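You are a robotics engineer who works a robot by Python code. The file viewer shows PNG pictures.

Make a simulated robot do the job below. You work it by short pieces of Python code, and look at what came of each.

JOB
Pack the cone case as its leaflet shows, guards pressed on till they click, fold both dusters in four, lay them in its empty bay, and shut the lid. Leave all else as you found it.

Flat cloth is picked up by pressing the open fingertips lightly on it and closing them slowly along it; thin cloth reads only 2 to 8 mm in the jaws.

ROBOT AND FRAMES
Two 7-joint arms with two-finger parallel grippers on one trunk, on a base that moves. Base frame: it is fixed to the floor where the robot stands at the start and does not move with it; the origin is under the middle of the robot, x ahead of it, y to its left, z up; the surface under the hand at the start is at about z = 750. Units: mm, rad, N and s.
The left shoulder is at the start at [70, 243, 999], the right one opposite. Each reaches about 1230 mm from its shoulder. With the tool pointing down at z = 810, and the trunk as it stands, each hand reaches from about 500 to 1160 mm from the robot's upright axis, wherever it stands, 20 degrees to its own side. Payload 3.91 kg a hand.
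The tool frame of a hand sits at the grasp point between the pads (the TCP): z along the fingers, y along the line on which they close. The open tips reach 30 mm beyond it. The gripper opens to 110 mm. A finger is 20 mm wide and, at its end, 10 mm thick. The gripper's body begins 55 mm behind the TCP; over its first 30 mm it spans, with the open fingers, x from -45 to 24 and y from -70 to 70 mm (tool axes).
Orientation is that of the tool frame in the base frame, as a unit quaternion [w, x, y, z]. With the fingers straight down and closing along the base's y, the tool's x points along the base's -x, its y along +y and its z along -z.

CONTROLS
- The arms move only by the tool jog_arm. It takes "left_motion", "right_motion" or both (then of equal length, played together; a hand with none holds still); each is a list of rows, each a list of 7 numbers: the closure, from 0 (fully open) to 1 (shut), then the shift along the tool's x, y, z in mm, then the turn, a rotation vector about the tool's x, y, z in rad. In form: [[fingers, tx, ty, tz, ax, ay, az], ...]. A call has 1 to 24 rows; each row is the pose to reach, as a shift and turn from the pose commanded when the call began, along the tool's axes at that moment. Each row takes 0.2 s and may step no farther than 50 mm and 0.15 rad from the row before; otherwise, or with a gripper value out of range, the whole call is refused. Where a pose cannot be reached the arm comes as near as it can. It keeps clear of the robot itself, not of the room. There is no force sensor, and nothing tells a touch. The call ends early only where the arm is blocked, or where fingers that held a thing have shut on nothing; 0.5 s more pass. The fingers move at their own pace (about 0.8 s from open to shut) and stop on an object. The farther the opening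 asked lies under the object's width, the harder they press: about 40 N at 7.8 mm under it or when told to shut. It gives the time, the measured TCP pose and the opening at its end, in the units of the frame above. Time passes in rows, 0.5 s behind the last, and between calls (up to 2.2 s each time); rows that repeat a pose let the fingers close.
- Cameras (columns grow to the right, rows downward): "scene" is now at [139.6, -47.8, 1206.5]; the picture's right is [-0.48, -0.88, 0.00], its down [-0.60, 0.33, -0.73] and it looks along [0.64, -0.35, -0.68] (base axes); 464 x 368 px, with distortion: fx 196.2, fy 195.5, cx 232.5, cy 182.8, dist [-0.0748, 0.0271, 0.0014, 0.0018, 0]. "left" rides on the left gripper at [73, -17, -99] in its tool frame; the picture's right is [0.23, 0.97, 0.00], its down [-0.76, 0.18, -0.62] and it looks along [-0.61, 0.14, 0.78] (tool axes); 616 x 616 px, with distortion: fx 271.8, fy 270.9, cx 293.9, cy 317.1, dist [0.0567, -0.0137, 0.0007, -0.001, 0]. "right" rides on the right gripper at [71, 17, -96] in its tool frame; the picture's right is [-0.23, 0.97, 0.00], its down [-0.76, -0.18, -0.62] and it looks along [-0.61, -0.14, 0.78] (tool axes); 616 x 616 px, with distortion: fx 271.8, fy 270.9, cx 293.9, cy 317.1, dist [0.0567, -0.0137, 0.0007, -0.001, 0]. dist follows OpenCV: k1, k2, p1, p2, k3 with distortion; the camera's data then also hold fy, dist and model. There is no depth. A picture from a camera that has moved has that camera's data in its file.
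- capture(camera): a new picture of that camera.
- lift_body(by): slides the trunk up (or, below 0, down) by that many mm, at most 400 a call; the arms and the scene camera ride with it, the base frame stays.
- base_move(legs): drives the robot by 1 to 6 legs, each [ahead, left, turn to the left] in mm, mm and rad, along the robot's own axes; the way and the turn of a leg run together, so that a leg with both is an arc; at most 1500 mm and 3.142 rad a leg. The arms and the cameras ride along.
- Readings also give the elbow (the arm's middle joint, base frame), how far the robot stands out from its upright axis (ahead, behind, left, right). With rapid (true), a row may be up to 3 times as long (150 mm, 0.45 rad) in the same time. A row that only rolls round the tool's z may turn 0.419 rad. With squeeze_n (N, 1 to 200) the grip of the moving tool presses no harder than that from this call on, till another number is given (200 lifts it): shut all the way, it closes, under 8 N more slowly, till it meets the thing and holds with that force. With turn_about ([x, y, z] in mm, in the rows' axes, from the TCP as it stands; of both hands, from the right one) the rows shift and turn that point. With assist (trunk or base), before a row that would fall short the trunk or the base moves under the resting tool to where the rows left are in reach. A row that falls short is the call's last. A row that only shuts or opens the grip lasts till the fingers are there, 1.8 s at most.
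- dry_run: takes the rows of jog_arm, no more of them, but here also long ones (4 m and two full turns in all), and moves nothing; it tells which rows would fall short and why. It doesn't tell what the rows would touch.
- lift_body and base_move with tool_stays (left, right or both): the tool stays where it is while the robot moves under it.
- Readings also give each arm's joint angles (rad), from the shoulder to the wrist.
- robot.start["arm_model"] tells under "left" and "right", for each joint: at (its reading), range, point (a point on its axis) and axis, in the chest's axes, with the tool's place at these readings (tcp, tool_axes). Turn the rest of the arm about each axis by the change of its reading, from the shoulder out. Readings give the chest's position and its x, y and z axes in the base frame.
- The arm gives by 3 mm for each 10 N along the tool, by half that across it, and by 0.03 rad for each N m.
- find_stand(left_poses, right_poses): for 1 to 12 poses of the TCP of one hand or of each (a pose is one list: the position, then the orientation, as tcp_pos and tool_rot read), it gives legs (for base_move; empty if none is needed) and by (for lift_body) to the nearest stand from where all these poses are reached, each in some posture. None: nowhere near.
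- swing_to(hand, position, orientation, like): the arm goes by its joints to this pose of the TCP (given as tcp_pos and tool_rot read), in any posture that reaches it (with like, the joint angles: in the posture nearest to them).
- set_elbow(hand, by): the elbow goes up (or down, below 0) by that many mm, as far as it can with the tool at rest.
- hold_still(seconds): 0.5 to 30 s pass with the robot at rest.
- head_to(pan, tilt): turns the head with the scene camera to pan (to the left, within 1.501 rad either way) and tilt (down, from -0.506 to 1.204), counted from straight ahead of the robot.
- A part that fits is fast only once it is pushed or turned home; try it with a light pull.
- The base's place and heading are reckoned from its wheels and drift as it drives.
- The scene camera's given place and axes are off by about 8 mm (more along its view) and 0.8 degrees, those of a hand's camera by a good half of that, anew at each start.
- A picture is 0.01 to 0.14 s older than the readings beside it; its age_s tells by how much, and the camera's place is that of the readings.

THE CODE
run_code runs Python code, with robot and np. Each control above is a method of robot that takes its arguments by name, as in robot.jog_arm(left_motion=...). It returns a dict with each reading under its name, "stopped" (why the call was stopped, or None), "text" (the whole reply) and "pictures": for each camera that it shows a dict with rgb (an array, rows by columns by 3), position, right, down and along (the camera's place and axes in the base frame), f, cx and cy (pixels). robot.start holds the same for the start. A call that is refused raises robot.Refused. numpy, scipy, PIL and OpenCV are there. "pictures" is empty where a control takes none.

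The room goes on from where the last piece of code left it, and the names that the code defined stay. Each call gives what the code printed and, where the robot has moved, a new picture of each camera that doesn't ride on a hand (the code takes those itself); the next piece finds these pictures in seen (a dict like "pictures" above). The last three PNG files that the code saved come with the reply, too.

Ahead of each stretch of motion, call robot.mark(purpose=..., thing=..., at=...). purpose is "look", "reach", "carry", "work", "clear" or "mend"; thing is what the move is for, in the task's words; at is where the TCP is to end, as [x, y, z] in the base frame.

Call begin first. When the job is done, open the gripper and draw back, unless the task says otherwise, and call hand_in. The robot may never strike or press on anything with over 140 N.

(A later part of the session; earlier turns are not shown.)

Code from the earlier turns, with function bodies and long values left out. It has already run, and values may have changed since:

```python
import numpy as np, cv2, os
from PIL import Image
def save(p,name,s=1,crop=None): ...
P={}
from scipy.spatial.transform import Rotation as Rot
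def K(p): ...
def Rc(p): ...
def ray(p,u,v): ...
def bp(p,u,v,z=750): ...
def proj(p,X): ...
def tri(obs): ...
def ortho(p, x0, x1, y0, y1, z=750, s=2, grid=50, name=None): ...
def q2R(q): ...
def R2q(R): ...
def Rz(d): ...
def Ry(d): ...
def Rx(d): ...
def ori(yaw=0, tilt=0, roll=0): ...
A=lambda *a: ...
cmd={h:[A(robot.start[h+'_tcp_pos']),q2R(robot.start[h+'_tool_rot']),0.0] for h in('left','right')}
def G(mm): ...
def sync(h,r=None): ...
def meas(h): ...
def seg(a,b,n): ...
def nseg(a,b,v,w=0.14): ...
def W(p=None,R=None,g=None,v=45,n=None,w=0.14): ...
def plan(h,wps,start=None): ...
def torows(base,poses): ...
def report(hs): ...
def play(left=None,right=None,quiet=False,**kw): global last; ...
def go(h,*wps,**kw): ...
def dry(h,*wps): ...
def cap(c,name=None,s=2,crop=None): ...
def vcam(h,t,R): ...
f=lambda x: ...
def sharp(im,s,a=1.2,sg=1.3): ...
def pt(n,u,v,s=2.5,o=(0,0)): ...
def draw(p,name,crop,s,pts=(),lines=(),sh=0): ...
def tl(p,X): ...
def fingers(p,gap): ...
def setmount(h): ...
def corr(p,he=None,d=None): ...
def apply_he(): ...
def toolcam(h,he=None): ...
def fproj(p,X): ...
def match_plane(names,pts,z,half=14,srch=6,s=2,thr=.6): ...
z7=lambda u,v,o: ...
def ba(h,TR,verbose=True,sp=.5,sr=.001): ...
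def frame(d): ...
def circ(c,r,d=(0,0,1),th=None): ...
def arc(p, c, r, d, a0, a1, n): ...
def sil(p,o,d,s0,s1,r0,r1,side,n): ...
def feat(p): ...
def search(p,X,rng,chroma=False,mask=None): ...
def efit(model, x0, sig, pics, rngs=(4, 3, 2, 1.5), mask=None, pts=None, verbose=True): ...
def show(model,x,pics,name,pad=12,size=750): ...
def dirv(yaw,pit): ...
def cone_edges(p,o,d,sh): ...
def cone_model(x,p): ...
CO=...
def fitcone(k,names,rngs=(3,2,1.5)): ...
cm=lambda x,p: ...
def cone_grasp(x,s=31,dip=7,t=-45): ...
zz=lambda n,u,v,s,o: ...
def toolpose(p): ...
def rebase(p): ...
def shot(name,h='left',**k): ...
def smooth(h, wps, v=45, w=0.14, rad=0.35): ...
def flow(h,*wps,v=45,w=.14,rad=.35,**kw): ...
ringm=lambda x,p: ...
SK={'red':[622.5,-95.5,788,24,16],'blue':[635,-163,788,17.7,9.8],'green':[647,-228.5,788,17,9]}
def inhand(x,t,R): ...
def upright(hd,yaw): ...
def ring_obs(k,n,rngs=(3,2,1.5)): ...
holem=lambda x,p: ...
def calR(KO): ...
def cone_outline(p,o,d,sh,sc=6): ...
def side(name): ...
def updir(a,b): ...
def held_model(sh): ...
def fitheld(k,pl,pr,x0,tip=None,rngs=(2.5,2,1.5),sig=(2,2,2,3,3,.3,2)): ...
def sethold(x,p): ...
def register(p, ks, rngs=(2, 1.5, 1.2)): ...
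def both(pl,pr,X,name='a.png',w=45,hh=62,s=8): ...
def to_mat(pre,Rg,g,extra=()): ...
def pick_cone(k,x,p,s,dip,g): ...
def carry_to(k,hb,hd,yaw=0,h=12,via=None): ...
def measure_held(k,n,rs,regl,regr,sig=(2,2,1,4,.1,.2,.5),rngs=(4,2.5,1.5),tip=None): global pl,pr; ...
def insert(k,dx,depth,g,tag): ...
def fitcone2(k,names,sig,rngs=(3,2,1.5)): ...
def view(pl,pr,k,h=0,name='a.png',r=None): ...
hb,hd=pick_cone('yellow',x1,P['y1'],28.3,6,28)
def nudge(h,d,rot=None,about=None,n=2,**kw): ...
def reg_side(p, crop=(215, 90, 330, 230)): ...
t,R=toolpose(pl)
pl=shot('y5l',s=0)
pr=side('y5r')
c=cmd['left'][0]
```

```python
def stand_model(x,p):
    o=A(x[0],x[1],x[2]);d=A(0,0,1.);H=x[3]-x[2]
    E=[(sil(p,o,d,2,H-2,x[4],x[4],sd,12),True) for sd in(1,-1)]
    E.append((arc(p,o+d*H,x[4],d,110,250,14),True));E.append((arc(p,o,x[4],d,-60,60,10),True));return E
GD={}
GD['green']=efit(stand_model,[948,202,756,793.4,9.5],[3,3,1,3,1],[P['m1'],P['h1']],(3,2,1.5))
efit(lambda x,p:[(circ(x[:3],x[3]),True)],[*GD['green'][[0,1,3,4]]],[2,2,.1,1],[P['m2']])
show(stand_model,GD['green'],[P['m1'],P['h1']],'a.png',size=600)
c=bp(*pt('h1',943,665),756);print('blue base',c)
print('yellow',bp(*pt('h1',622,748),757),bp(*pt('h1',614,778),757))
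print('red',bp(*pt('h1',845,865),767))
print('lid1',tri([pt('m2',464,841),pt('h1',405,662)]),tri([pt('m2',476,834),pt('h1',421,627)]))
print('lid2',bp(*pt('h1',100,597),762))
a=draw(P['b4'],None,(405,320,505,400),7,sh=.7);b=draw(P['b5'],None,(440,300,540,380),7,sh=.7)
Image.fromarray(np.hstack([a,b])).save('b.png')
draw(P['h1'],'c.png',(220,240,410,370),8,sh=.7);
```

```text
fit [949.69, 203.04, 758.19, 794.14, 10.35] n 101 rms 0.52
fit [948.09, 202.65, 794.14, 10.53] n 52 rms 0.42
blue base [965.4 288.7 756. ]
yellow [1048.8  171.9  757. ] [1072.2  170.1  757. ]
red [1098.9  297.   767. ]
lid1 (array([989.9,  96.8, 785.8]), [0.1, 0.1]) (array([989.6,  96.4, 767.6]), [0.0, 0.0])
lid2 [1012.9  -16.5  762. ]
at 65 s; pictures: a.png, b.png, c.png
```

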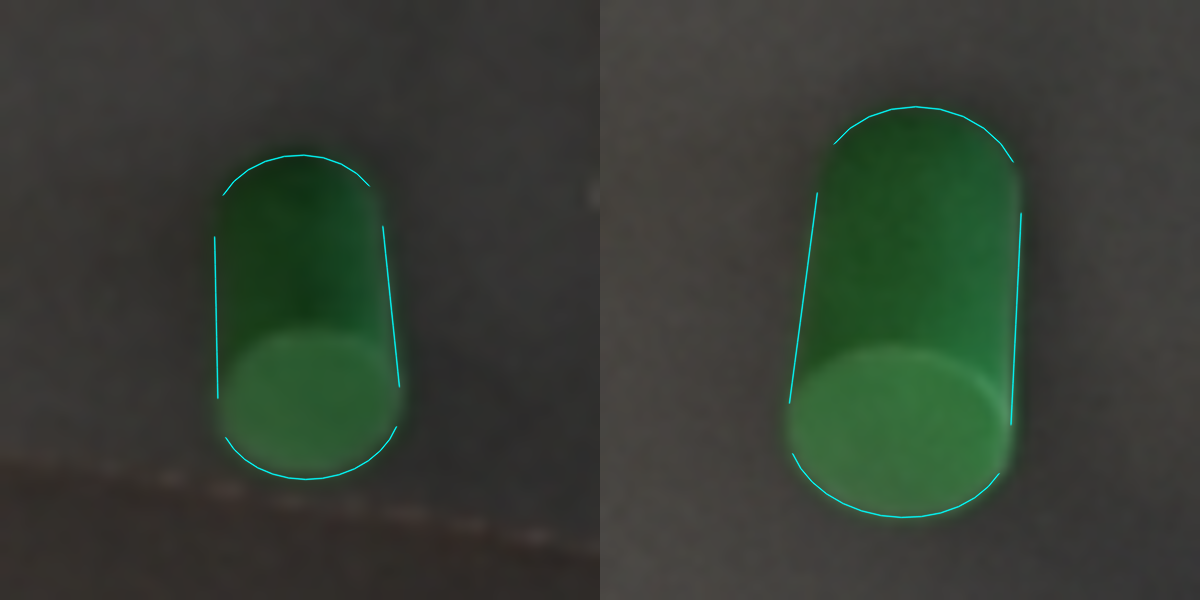

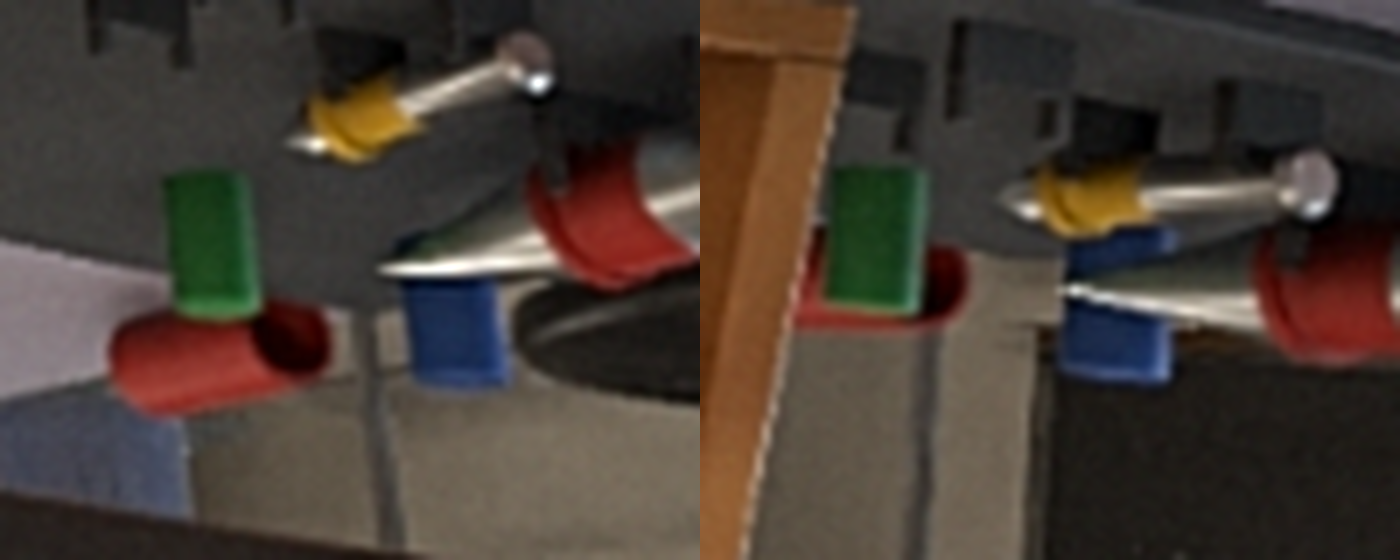

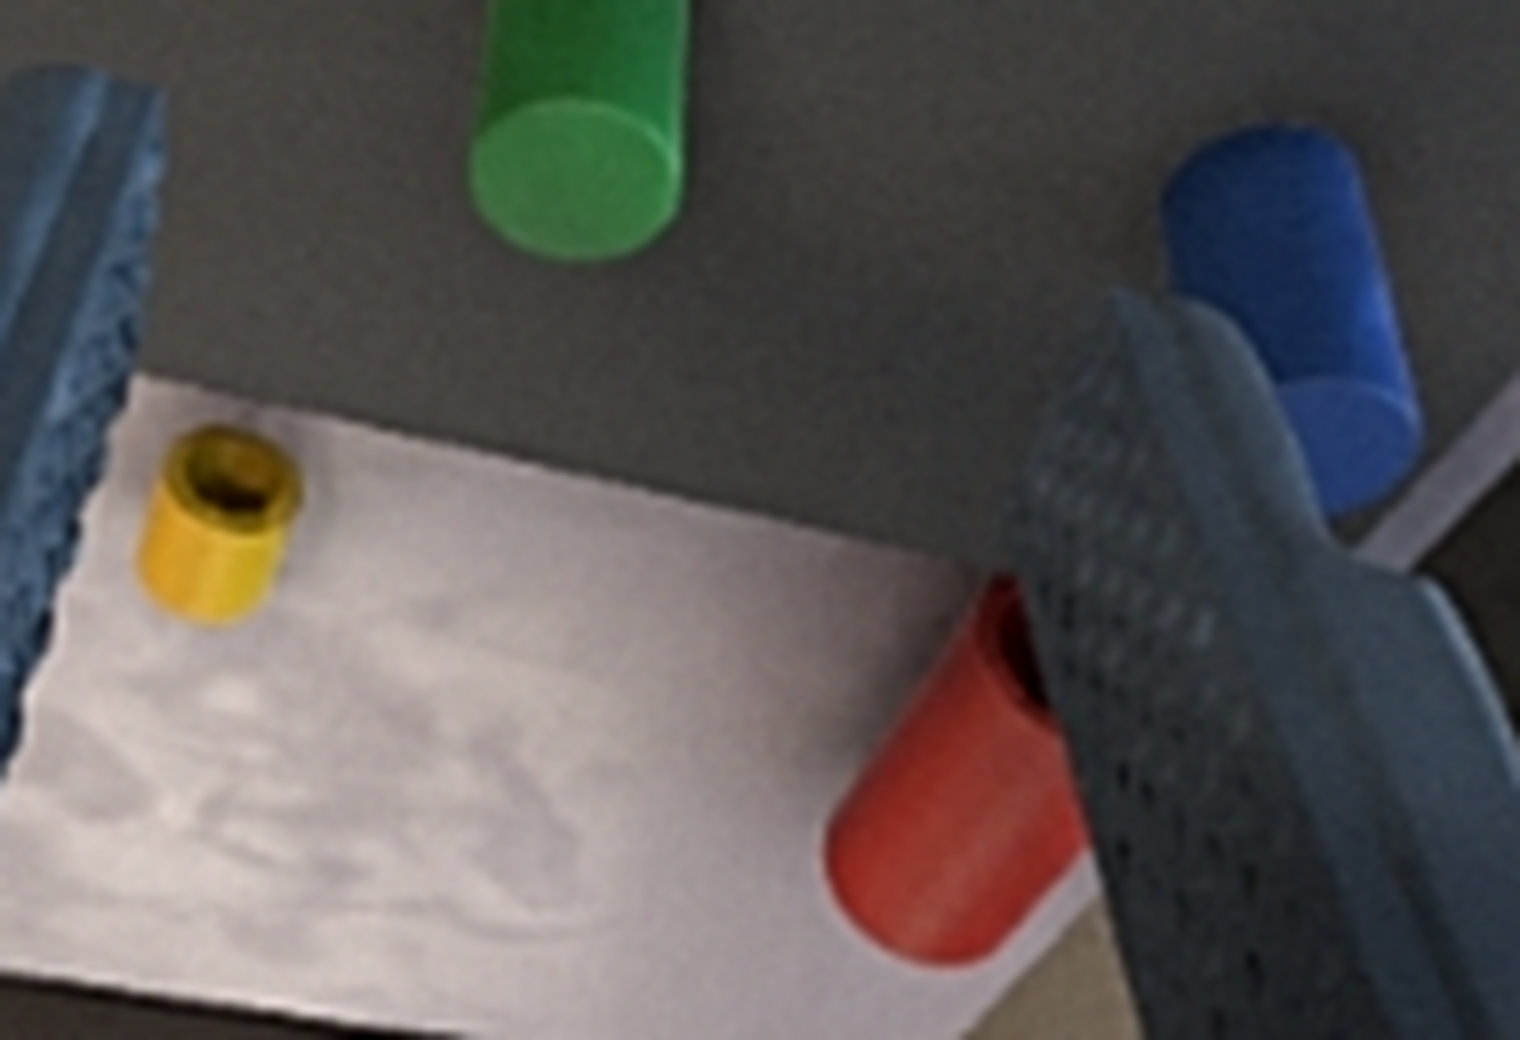

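```python
def pick_stand(x,zg,tilt,g,p,yaw=0,depth=22):
    rebase(p);R=ori(yaw,tilt);tg=A(x[0],x[1],zg)-R[:,2]*depth
    flow('left',W(tg+A(-3,0,32),R,G(g+6)),W(tg,R,G(g)),v=30)
    go('left',W(g=1.0,n=1),W(n=1))
    t,R=meas('left');return R.T@(A(x[0],x[1],x[2])-t),R.T@A(0,0,1.)
x=GD['green'].copy();x[:3]=949.2,202.9,756.6
hb,hd=pick_stand(x,782,15,38,P['h1']);hb[1]=0;print(hb,hd)
def upr(hd,R):
    v=R@hd;ax=np.cross(v,[0,0,1]);n=np.linalg.norm(ax)
    return R if n<1e-9 else Rot.from_rotvec(ax/n*np.arcsin(n)).as_matrix()@R
TIPZ={k:758.3+CO[k][11] for k in CO};RINGZ={k:758.3+CO[k][10] for k in CO};print(TIPZ,RINGZ)
Ri=upr(hd,ori(0,15));ti=A(*SK['green'][:2],TIPZ['green']+6)-Ri@hb;print(ti)
robot.mark(purpose='carry',thing='green guard',at=ti.tolist())
c=cmd['left'][0]
flow('left',W(c+A(-5,0,70)),W([690,135,930]),W([590,0,950]),W([605,-190,950]),W(ti+A(-3,3,25),Ri),W(ti,Ri))
def gview(pl,pr,k,r,name='a.png',z0=None):
    ims=[];o=A(*SK[k][:2],RINGZ[k])
    for p,w,s in((pr,32,12),(pl,50,8)):
        c=fproj(p,o+A(0,0,(TIPZ[k]-RINGZ[k])*.8))[0].astype(int)
        L=[circ(SK[k][:3],SK[k][3]),circ(o,r)]+[sil(p,o,A(0,0,1.),0,110,r,r,sd,20) for sd in(1,-1)]
        ims.append(cv2.resize(draw(p,None,(c[0]-w,max(0,c[1]-int(w*1.7)),c[0]+w,max(0,c[1]-int(w*1.7))+int(w*3.4)),s,lines=L,pts=[A(*SK[k][:2],TIPZ[k])],sh=.7),(700,1190)))
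    Image.fromarray(np.hstack(ims)).save(name)
pl=shot('h2l',s=0);pr=side('h2r');register(pl,['green']);reg_side(pr)
t,R=toolpose(pl);print(t+R@hb,SK['green']);gview(pl,pr,'green',10.3)
```

```text
left tcp [943.9 202.6 802.9] err [ 0.4 -0.3 -0.4] rot err(deg) [-0.  -0.2  0. ] gap 37.6 t 66.2
left tcp [943.  202.5 802.6] err [-0.5 -0.4 -0.7] rot err(deg) [ 0.1 -0.1  0. ] gap 19.3 t 66.9
[ 6.  0. 46.] [-0.3  0.  -1. ]
{'blue': np.float64(841.4415788955853), 'yellow': np.float64(822.9960187552635), 'red': np.float64(870.4724047999388), 'green': np.float64(841.0928874554511)} {'blue': np.float64(806.1632933119747), 'yellow': np.float64(806.1748104799502), 'red': np.float64(811.3953905158296), 'green': np.float64(809.2261706618854)}
[ 642.1 -231.8  893.1]
left tcp [ 641.2 -231.5  893. ] err [-0.9  0.3 -0.1] rot err(deg) [-0.  0.  0.] gap 19.3 t 71.0
reg h2l [-0.97, 0.3]
side shift [[0.0, 0.62], [-0.38, 0.5], [2.62, -1.12], [0.38, 0.62], [0.38, 0.88], [0.12, 1.25]]
[ 647.6 -231.5  846.9] [ 648.3 -231.7  784.6   16.6    9.1]
at 71 s; pictures: scene, a.png
```

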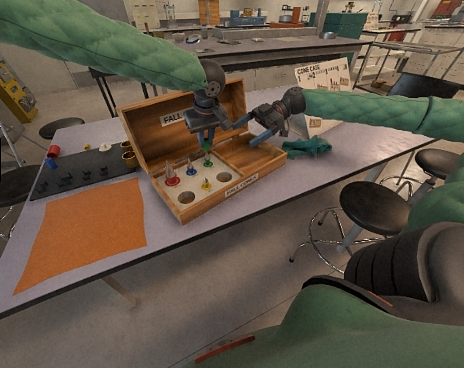

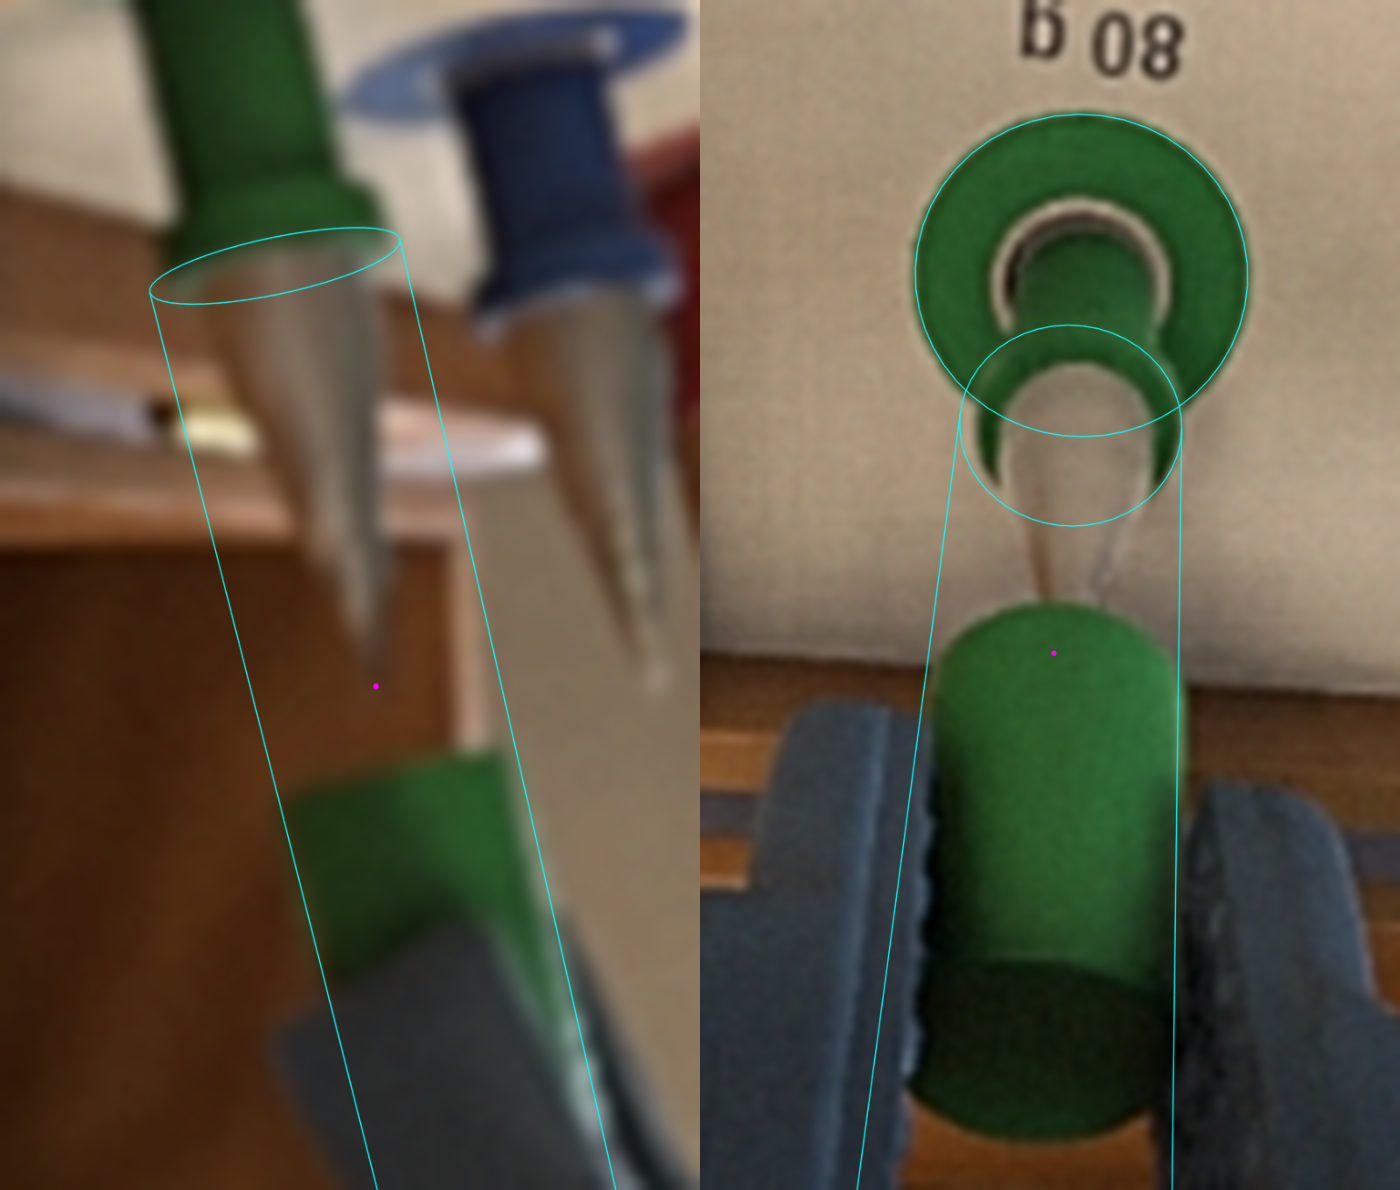

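```python
robot.mark(purpose='work',thing='green guard',at=(cmd['left'][0]+A(0,0,-38)).tolist())
c=cmd['left'][0].copy()
go('left',W(c+A(.4,-.2,-28),n=3),W(c+A(.4,-.2,-42),n=5))
pl=shot('h3l',s=0);pr=side('h3r');reg_side(pr)
t,R=toolpose(pl);print('rim',t+R@hb,RINGZ['green']);gview(pl,pr,'green',10.3)
```

```text
left tcp [ 641.7 -231.8  855.2] err [-0.8  0.2  4.1] rot err(deg) [-0.1 -0.2 -0. ] gap 19.3 t 72.9
side shift [[-0.75, -0.38], [-0.88, -0.12], [1.12, -1.88], [0.0, 0.0], [-0.25, 0.12], [-0.5, 0.25]]
rim [ 648.2 -231.7  808.9] 809.2261706618854
at 73 s; pictures: scene, a.png
```

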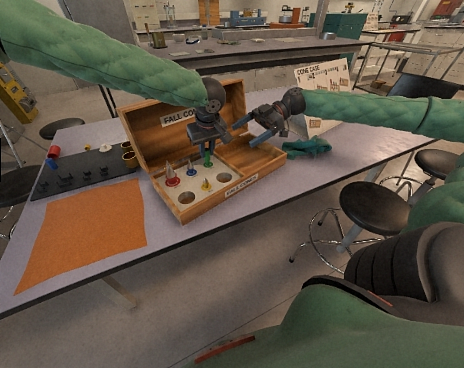

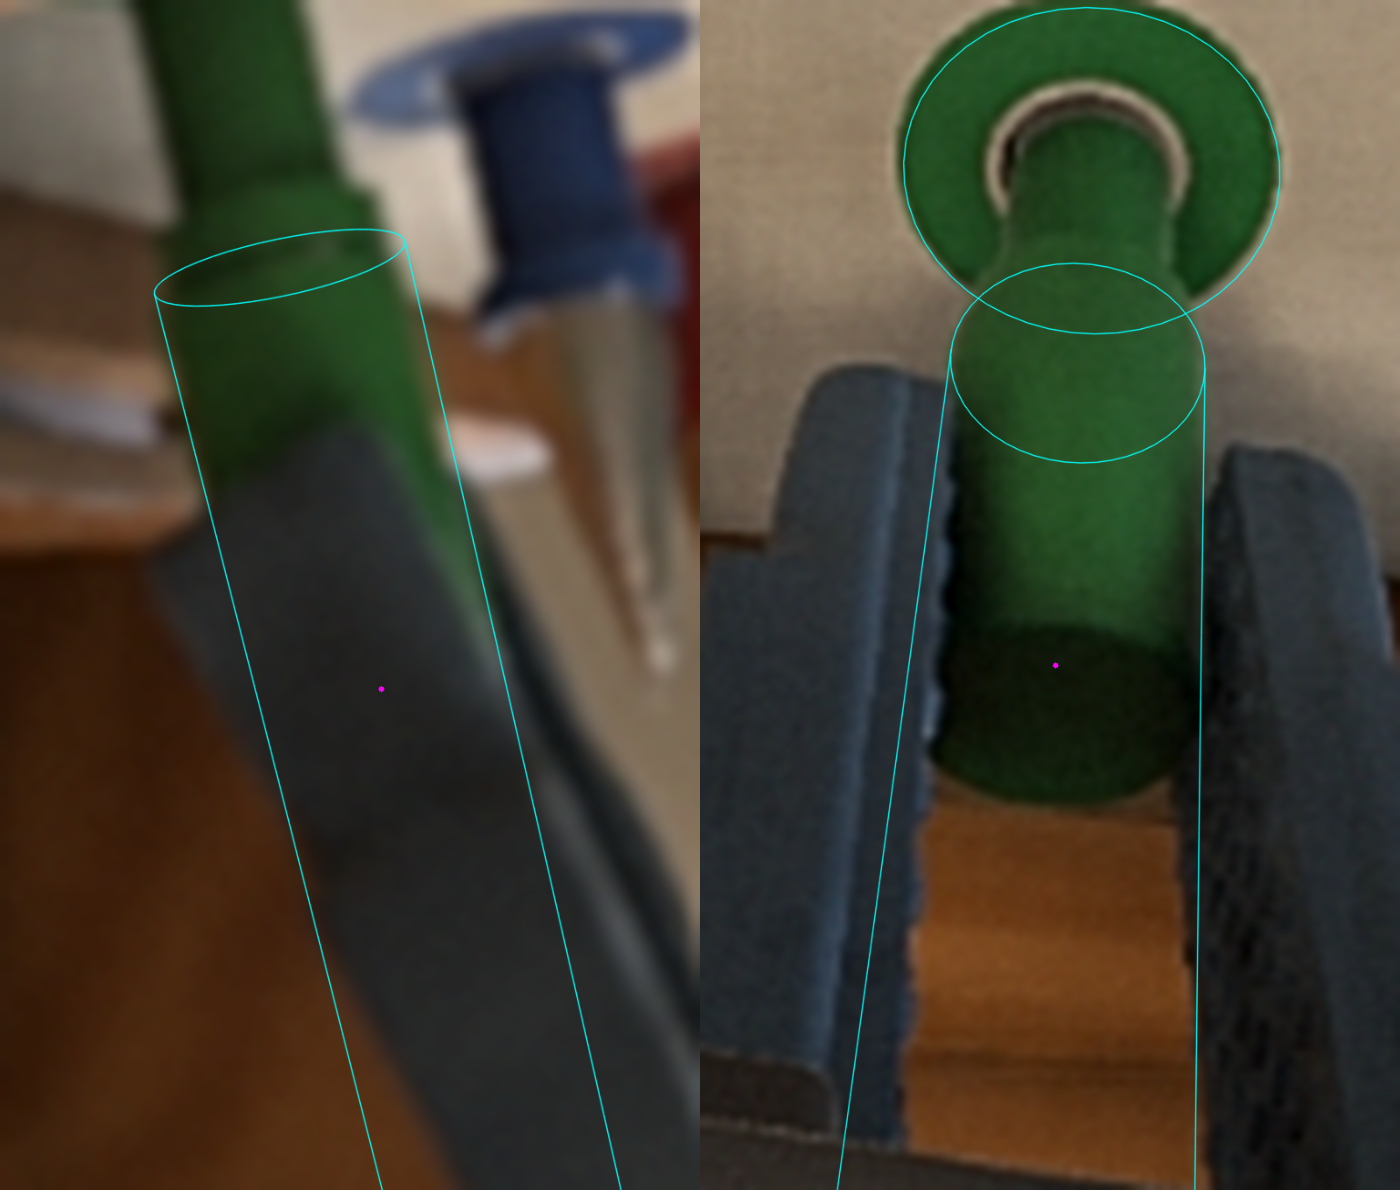

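```python
c=cmd['left'][0].copy()
go('left',W(c+A(0,0,-5),n=3))
pl2=shot('h4l',s=0);pr2=side('h4r');reg_side(pr2)
t,R=toolpose(pl2);print('rim',t+R@hb,RINGZ['green'])
def cmp(ps,X,w=22,hh=26,s=16,name='a.png',gam=.7):
    ims=[]
    for p in ps:
        c=fproj(p,A(X))[0].round().astype(int);q=dict(p);q['rgb']=(255*(p['rgb']/255.)**gam).astype('u1')
        ims.append(draw(q,None,(c[0]-w,c[1]-hh,c[0]+w,c[1]+hh),s,sh=1))
    Image.fromarray(np.hstack(ims)).save(name)
cmp([pr,pr2],[*SK['green'][:2],805])
```

```text
left tcp [ 641.4 -232.2  854.1] err [-1.1 -0.2  8. ] rot err(deg) [-0.1 -0.2 -0. ] gap 19.3 t 73.7
side shift [[-0.62, -0.25], [-1.12, 0.0], [1.25, -1.62], [0.0, 0.12], [-0.12, 0.25], [-0.5, 0.38]]
rim [ 647.9 -232.1  807.9] 809.2261706618854
at 74 s; pictures: scene, a.png
```

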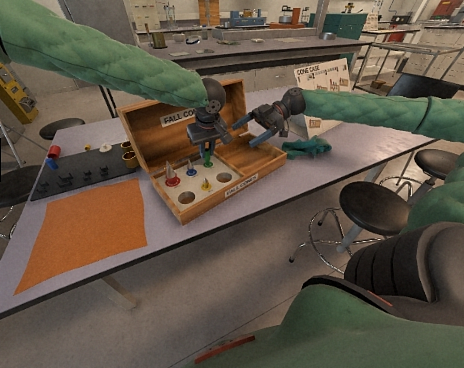

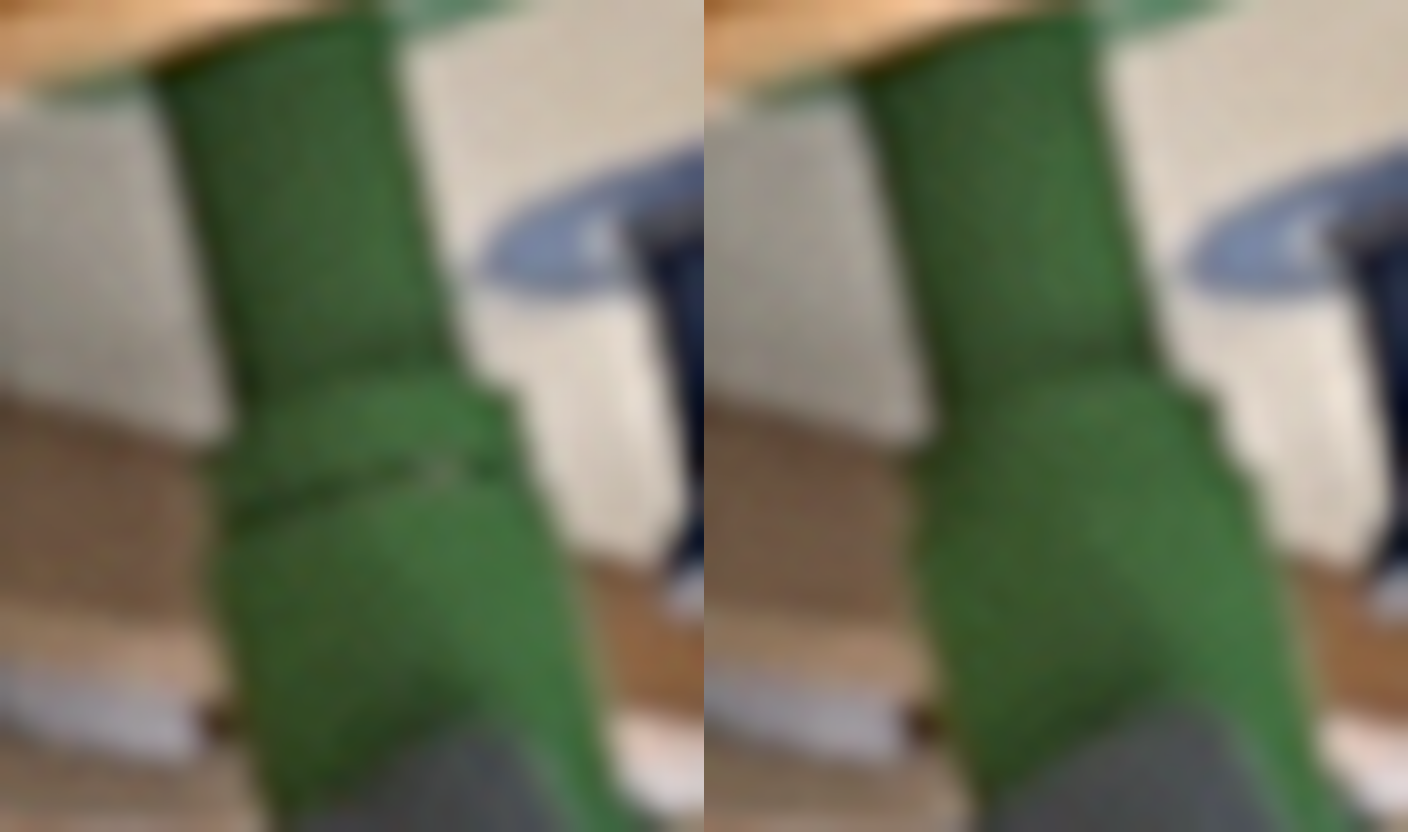

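```python
c=cmd['left'][0].copy()
go('left',W(c+A(0,0,12.5),n=3))
pl3=shot('h5l',s=0);pr3=side('h5r');reg_side(pr3)
cmp([pr2,pr3],[*SK['green'][:2],803],hh=34)
```

```text
left tcp [ 642.  -231.9  857.5] err [-0.5  0.1 -1.1] rot err(deg) [-0.1  0.1  0. ] gap 19.3 t 74.7
side shift [[0.0, 0.12], [-0.5, 0.12], [2.0, -1.62], [0.38, 0.25], [0.5, 0.38], [0.38, 0.5]]
at 75 s; pictures: scene, a.png
```

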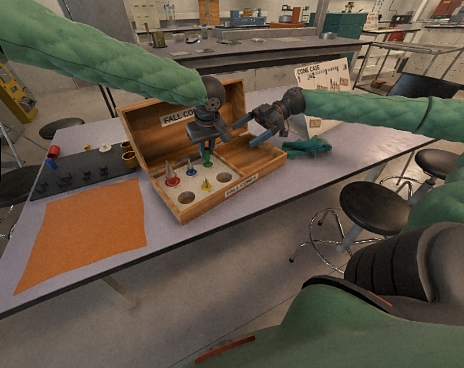

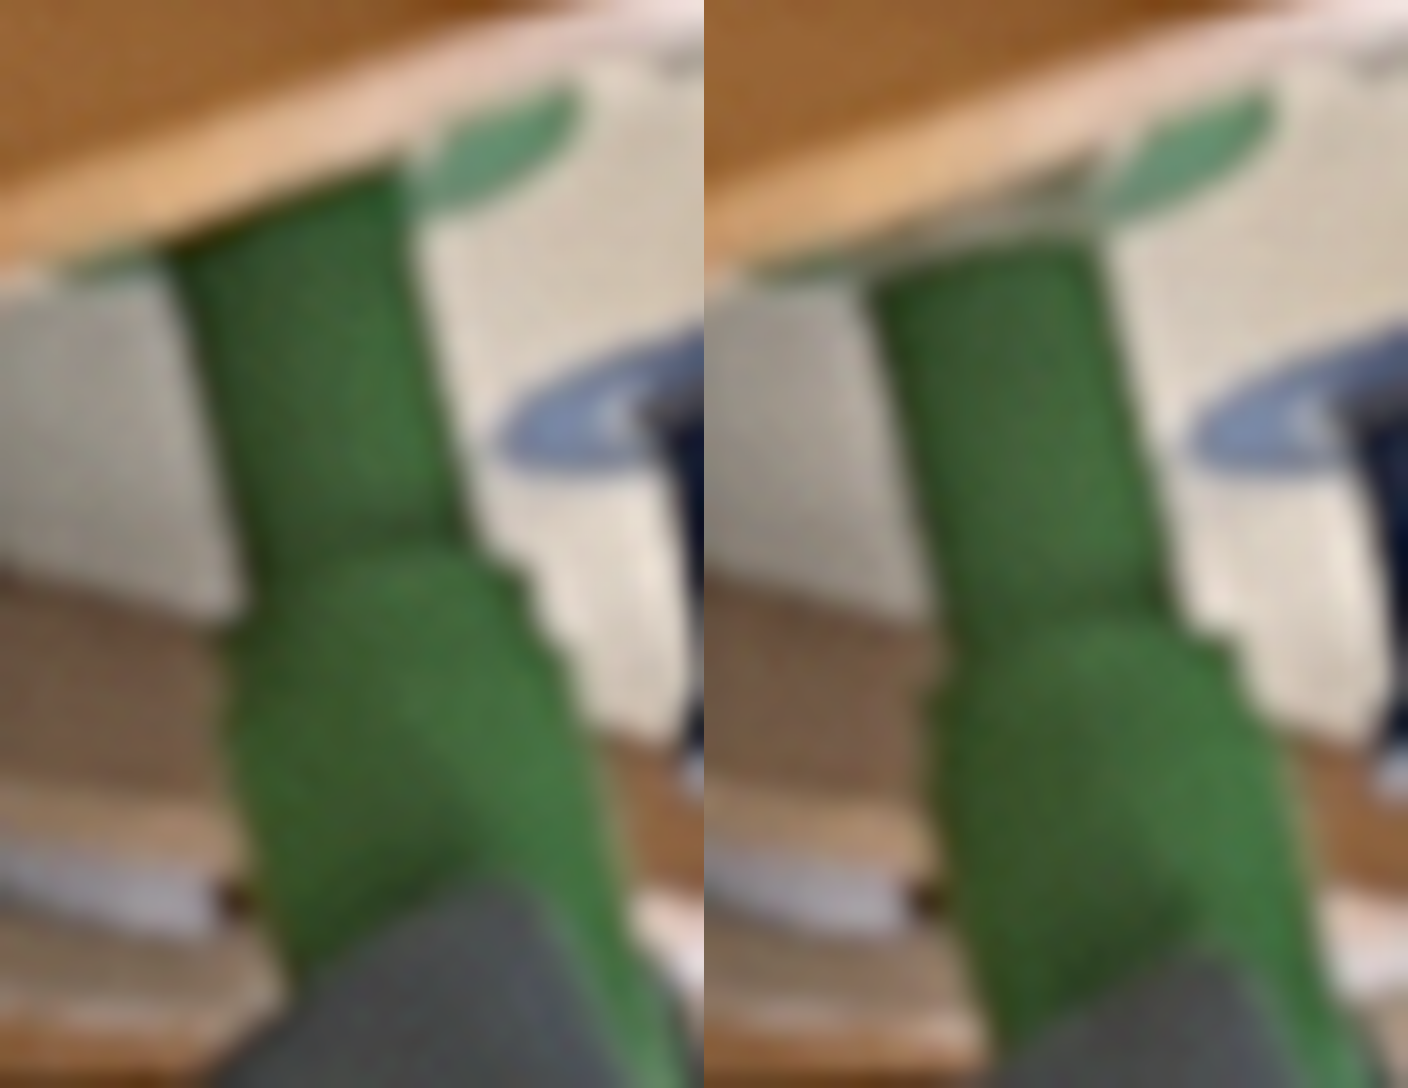

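```python
c=cmd['left'][0].copy()
robot.mark(purpose='clear',thing='green guard',at=(c+A(-15,0,55)).tolist())
go('left',W(c+A(0,0,-4),n=2),W(g=G(42),n=2),W(c+A(-8,0,45),n=2))
robot.mark(purpose='reach',thing='blue guard',at=[959,289,806])
flow('left',W([595,-170,945]),W([590,0,940],g=G(60)),W([710,170,925]),W([925,285,870],ori(0,15)))
p=shot('i1',s=2.5)
GD['blue']=efit(stand_model,[965.4,288.7,756.6,797,11],[3,3,.5,3,1],[P['i1']],(4,3,2,1.5))
show(stand_model,GD['blue'],[P['h1'],P['i1']],'a.png',size=500)
```

```text
left tcp [ 634.4 -231.6  903.2] err [-0.1  0.4 -0.4] rot err(deg) [-0.2 -0.1 -0. ] gap 42.3 t 76.7
left tcp [924.6 284.9 869.2] err [-0.4 -0.1 -0.8] rot err(deg) [ 0.2  0.3 -0.3] gap 58.3 t 80.6
fit [963.59, 287.66, 756.57, 796.97, 11.53] n 53 rms 0.32
at 81 s; pictures: scene, i1.png, a.png
```

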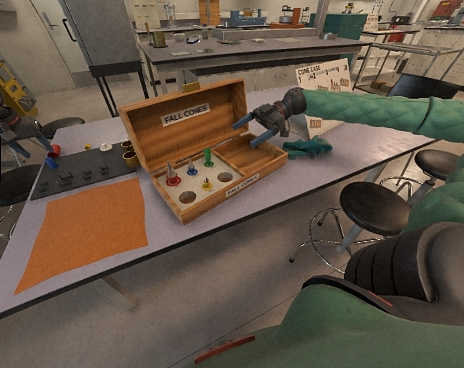

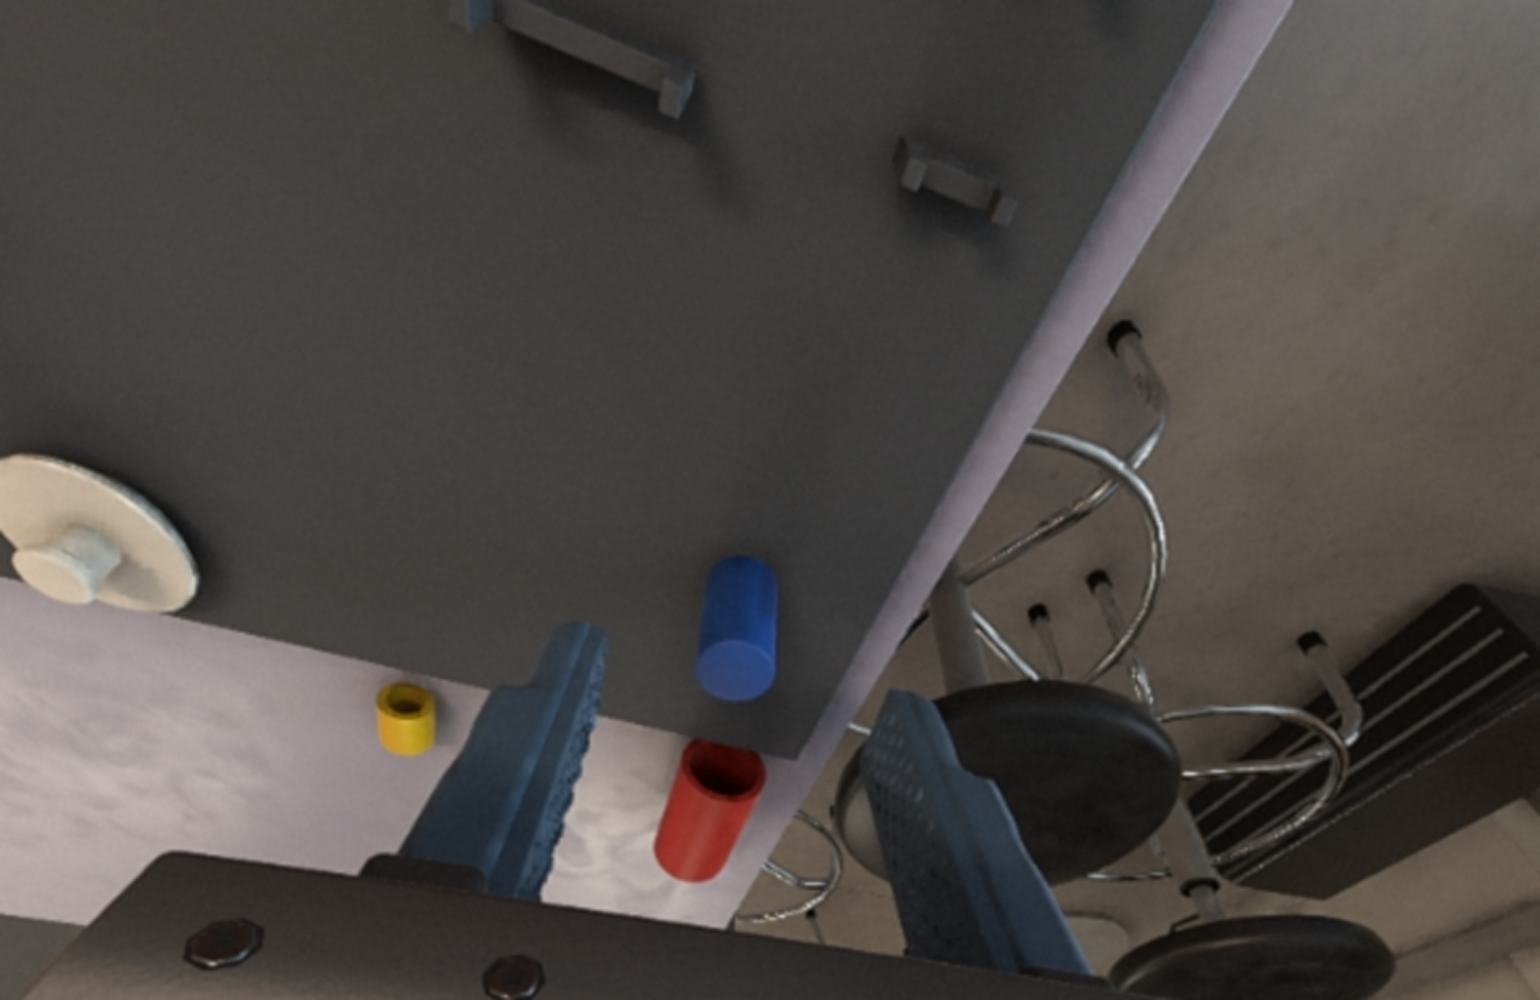

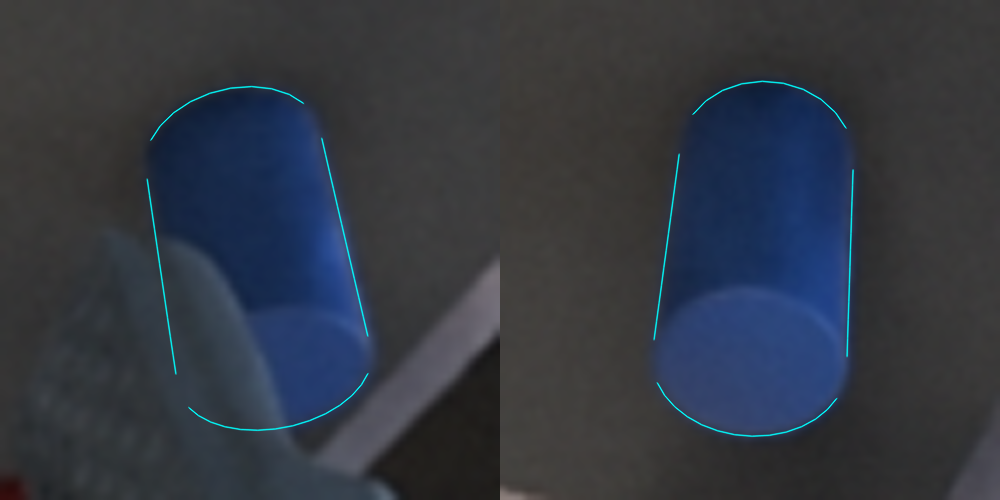

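```python
x=GD['blue'].copy()
hb,hd=pick_stand(x,784,15,40,P['i1']);hb[1]=0;print(hb,hd)
Ri=upr(hd,ori(0,15));ti=A(*SK['blue'][:2],TIPZ['blue']+6)-Ri@hb;print(ti)
robot.mark(purpose='carry',thing='blue guard',at=ti.tolist())
c=cmd['left'][0]
flow('left',W(c+A(-5,0,70)),W([690,150,930]),W([590,10,950]),W([600,-140,950]),W(ti+A(-3,3,25),Ri),W(ti,Ri))
pl=shot('i2l',s=0);pr=side('i2r');register(pl,['blue']);reg_side(pr)
t,R=toolpose(pl);print(t+R@hb,SK['blue']);gview(pl,pr,'blue',11.3)
```

```text
left tcp [958.9 288.  805.9] err [1.  0.3 0.6] rot err(deg) [-0.1 -0.2  0.1] gap 39.9 t 81.8
left tcp [958.9 287.5 805.7] err [ 1.  -0.2  0.4] rot err(deg) [-0.1 -0.1  0.1] gap 21.8 t 82.8
[ 8.2  0.  48.7] [-0.3 -0.  -1. ]
[ 631.3 -164.9  896.6]
left tcp [ 632.8 -166.   897.1] err [ 1.5 -1.1  0.5] rot err(deg) [-0.  -0.   0.1] gap 21.8 t 86.9
reg i2l [-1.07, 0.61]
side shift [[0.38, -0.62], [0.5, -0.25], [2.62, -1.88], [0.25, 0.38], [0.12, 0.75], [-0.25, 1.12]]
[ 637.8 -166.1  847.8] [ 636.  -165.   784.5   17.7   10.1]
at 87 s; pictures: scene, a.png
```

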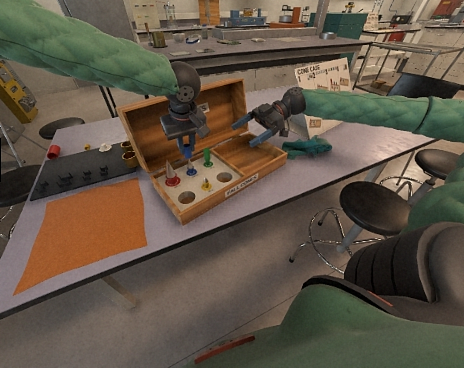

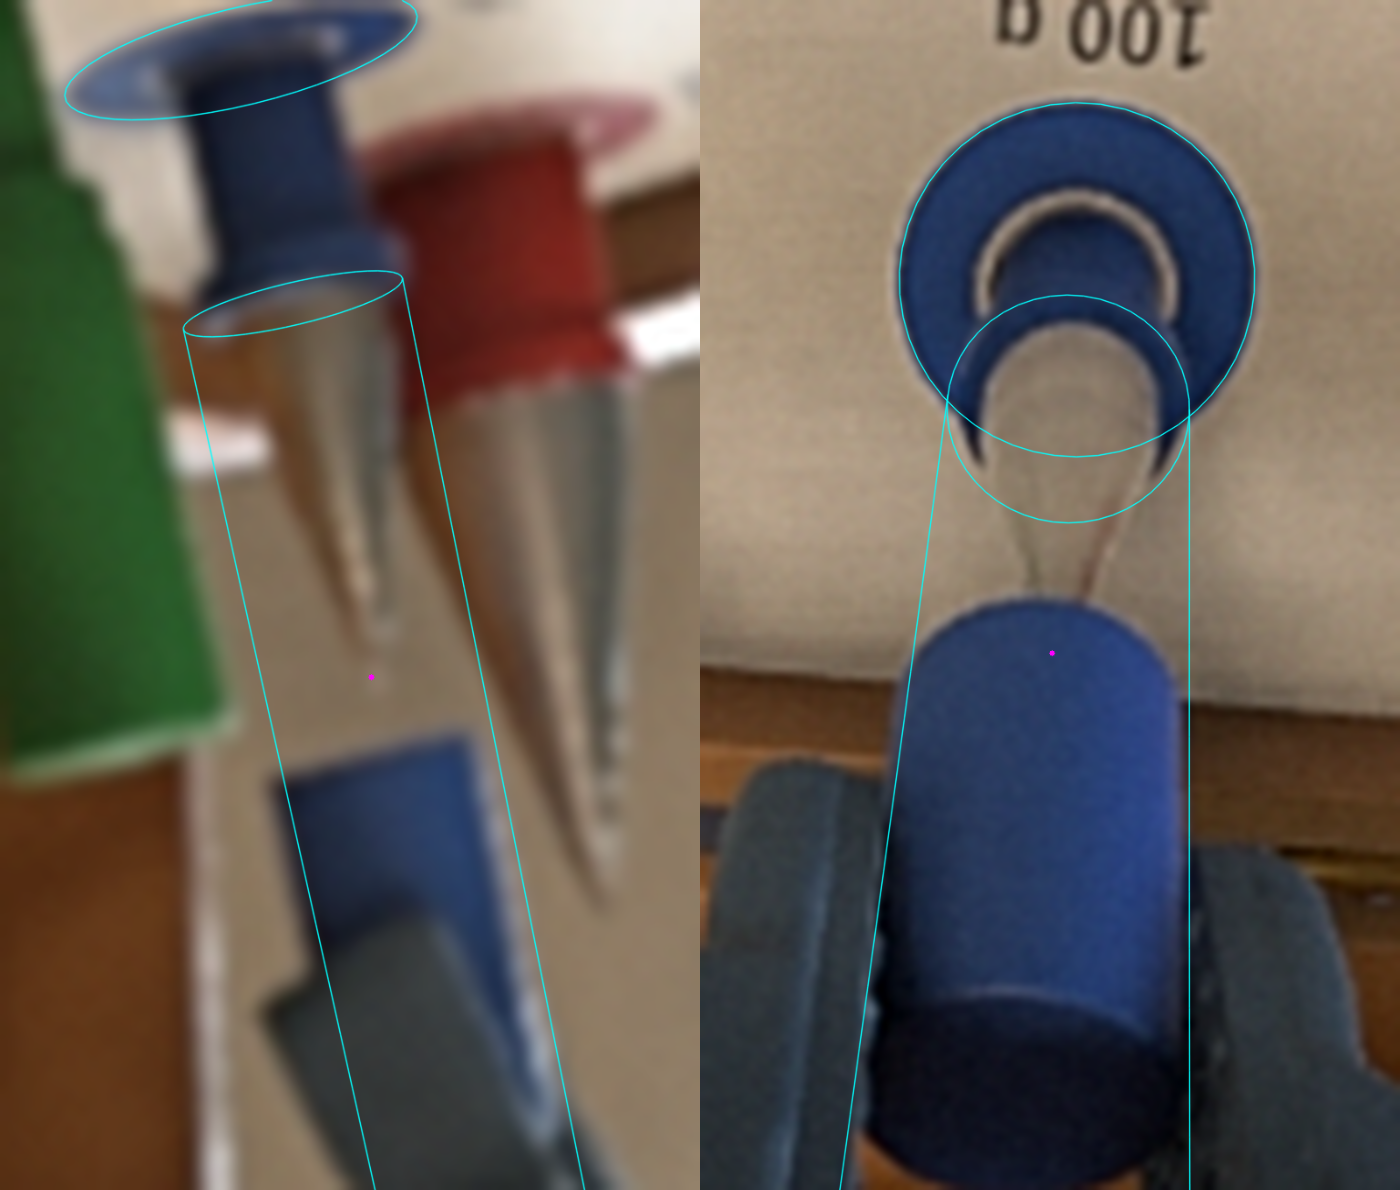

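```python
def press(k,dx,travel,over,tag):
    global pr2,pr3,pl2,pl3
    c=cmd['left'][0].copy();z0=meas('left')[0][2]
    robot.mark(purpose='work',thing=k+' guard',at=(c+A(*dx,-travel)).tolist())
    go('left',W(c+A(*dx,-6),n=2),W(c+A(*dx,-travel+10),v=12),W(c+A(*dx,-travel-over),v=3.5))
    print('went',z0-meas('left')[0][2],'of',travel)
    pl2=shot(tag+'pl',s=0);pr2=side(tag+'pr');reg_side(pr2)
def pull(k,tag,up=4.5):
    global pr3,pl3
    c=cmd['left'][0].copy();e=meas('left')[0][2]-c[2]
    go('left',W(c+A(0,0,e+up),n=3))
    pl3=shot(tag+'ul',s=0);pr3=side(tag+'ur');reg_side(pr3)
press('blue',(-1.7,.8),42.8,8.5,'i3')
cmp([pr,pr2],[*SK['blue'][:2],803],hh=30)
```

```text
left tcp [ 630.8 -165.3  854.4] err [ 1.2 -1.2  9.1] rot err(deg) [-0.1 -0.2  0.1] gap 21.8 t 89.2
went 42.700000000000045 of 42.8
side shift [[0.0, -0.5], [0.12, -0.25], [1.0, -1.12], [0.12, 0.12], [0.0, 0.25], [-0.12, 0.5]]
at 89 s; pictures: scene, a.png
```

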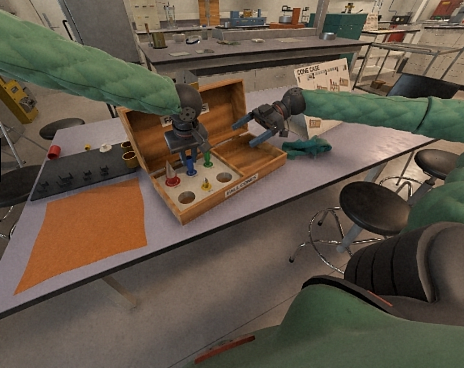

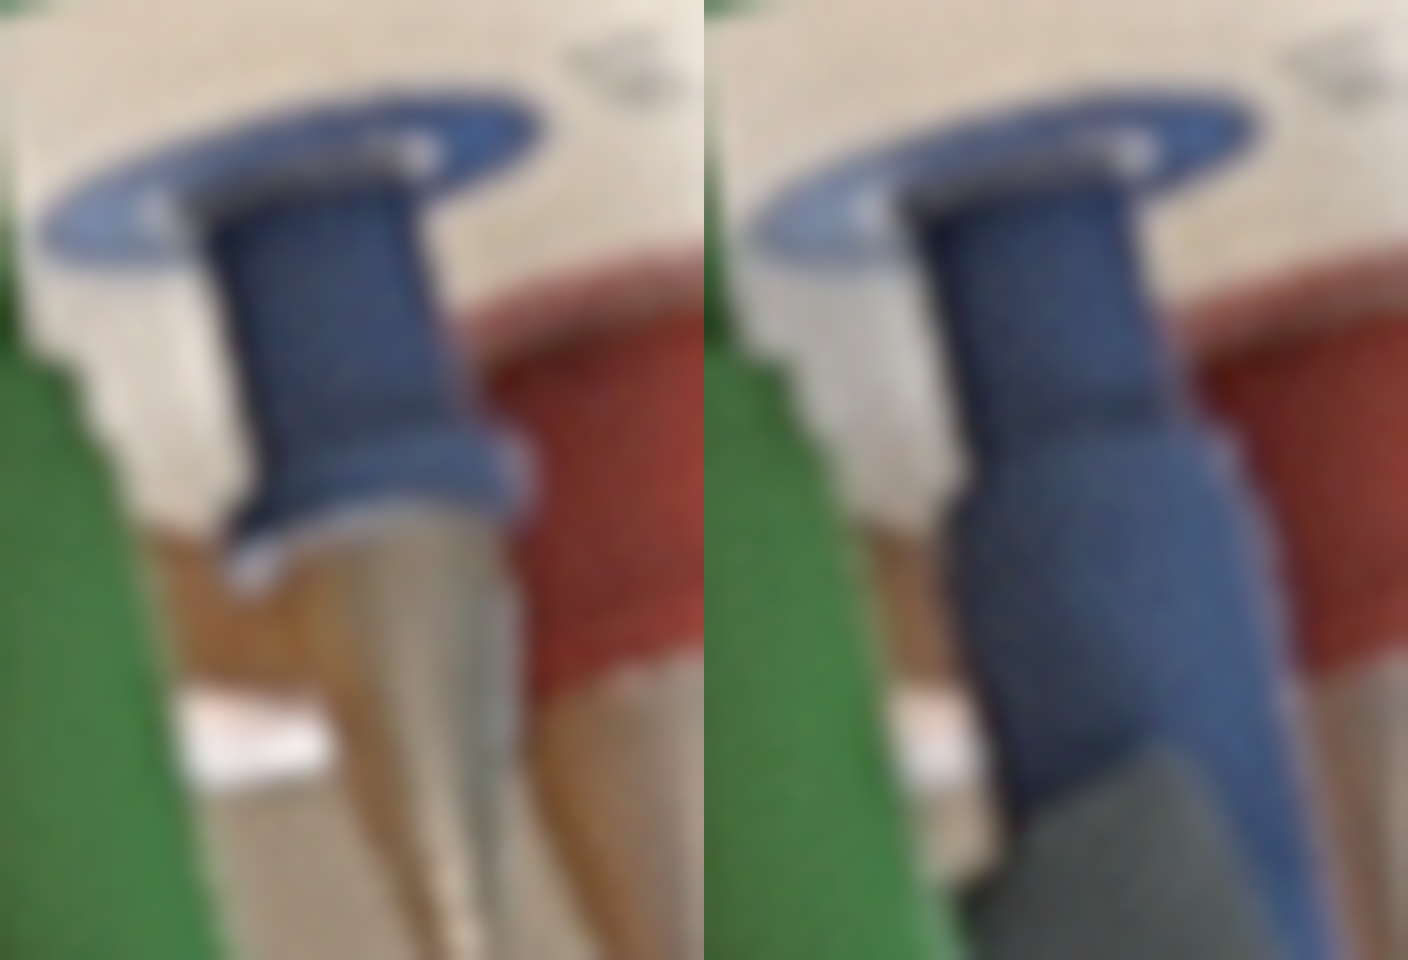

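```python
pull('blue','i4',3.5)
cmp([pr2,pr3],[*SK['blue'][:2],803],hh=30)
def lie_model(x,p):
    o=A(x[:3]);d=dirv(x[3],x[4]);L=x[5];r=x[6]
    E=[(sil(p,o,d,2,L-2,r,r,sd,10),True) for sd in(1,-1)]
    E.append((arc(p,o+d*L,r,d,-70,70,12),True));E.append((arc(p,o,r,d,100,260,12),True));return E
a,e=tri([pt('h1',622,748),pt('i1',406,700)]);print(a,e)
GD['yellow']=efit(lie_model,[*a,-5,0,23,9],[4,4,2,20,.1,4,1],[P['h1'],P['i1']],(4,3,2,1.5))
a=bp(*pt('i1',724,766),767);print(a)
GD['red']=efit(lie_model,[*a,-5,0,64,17.5],[4,4,.5,20,.1,6,1],[P['i1']],(5,3,2,1.5))
show(lie_model,GD['yellow'],[P['h1'],P['i1']],'b.png',size=500);show(lie_model,GD['red'],[P['h1'],P['i1'],P['b4']],'c.png',size=500)
print('table left edge',bp(*pt('i1',722,925),749.5),bp(*pt('i1',838,745),749.5),bp(*pt('i1',1290,3),749.5))
print('mat back edge',bp(*pt('i1',797,758),756),bp(*pt('i1',300,645),756))
```

```text
left tcp [ 630.7 -164.9  858. ] err [ 1.1 -0.8  0.1] rot err(deg) [-0.1 -0.3  0.1] gap 21.8 t 90.3
side shift [[0.75, 0.0], [0.88, 0.0], [2.38, -1.25], [0.5, 0.38], [0.75, 0.62], [0.75, 0.88]]
[1047.6  172.   758. ] [0.0, 0.0]
fit [1047.32, 172.16, 759.56, -6.6, 0.0, 20.59, 9.83] n 95 rms 0.42
[1041.2  298.6  767. ]
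fit [1041.97, 298.71, 767.02, -2.62, -0.0, 65.15, 17.68] n 46 rms 0.42
table left edge [1214.4  332.   749.5] [1034.7  345.7  749.5] [826.1 356.6 749.5]
mat back edge [1040.4  329.3  756. ] [1030.5  137.9  756. ]
at 90 s; pictures: scene, a.png, b.png, c.png
```

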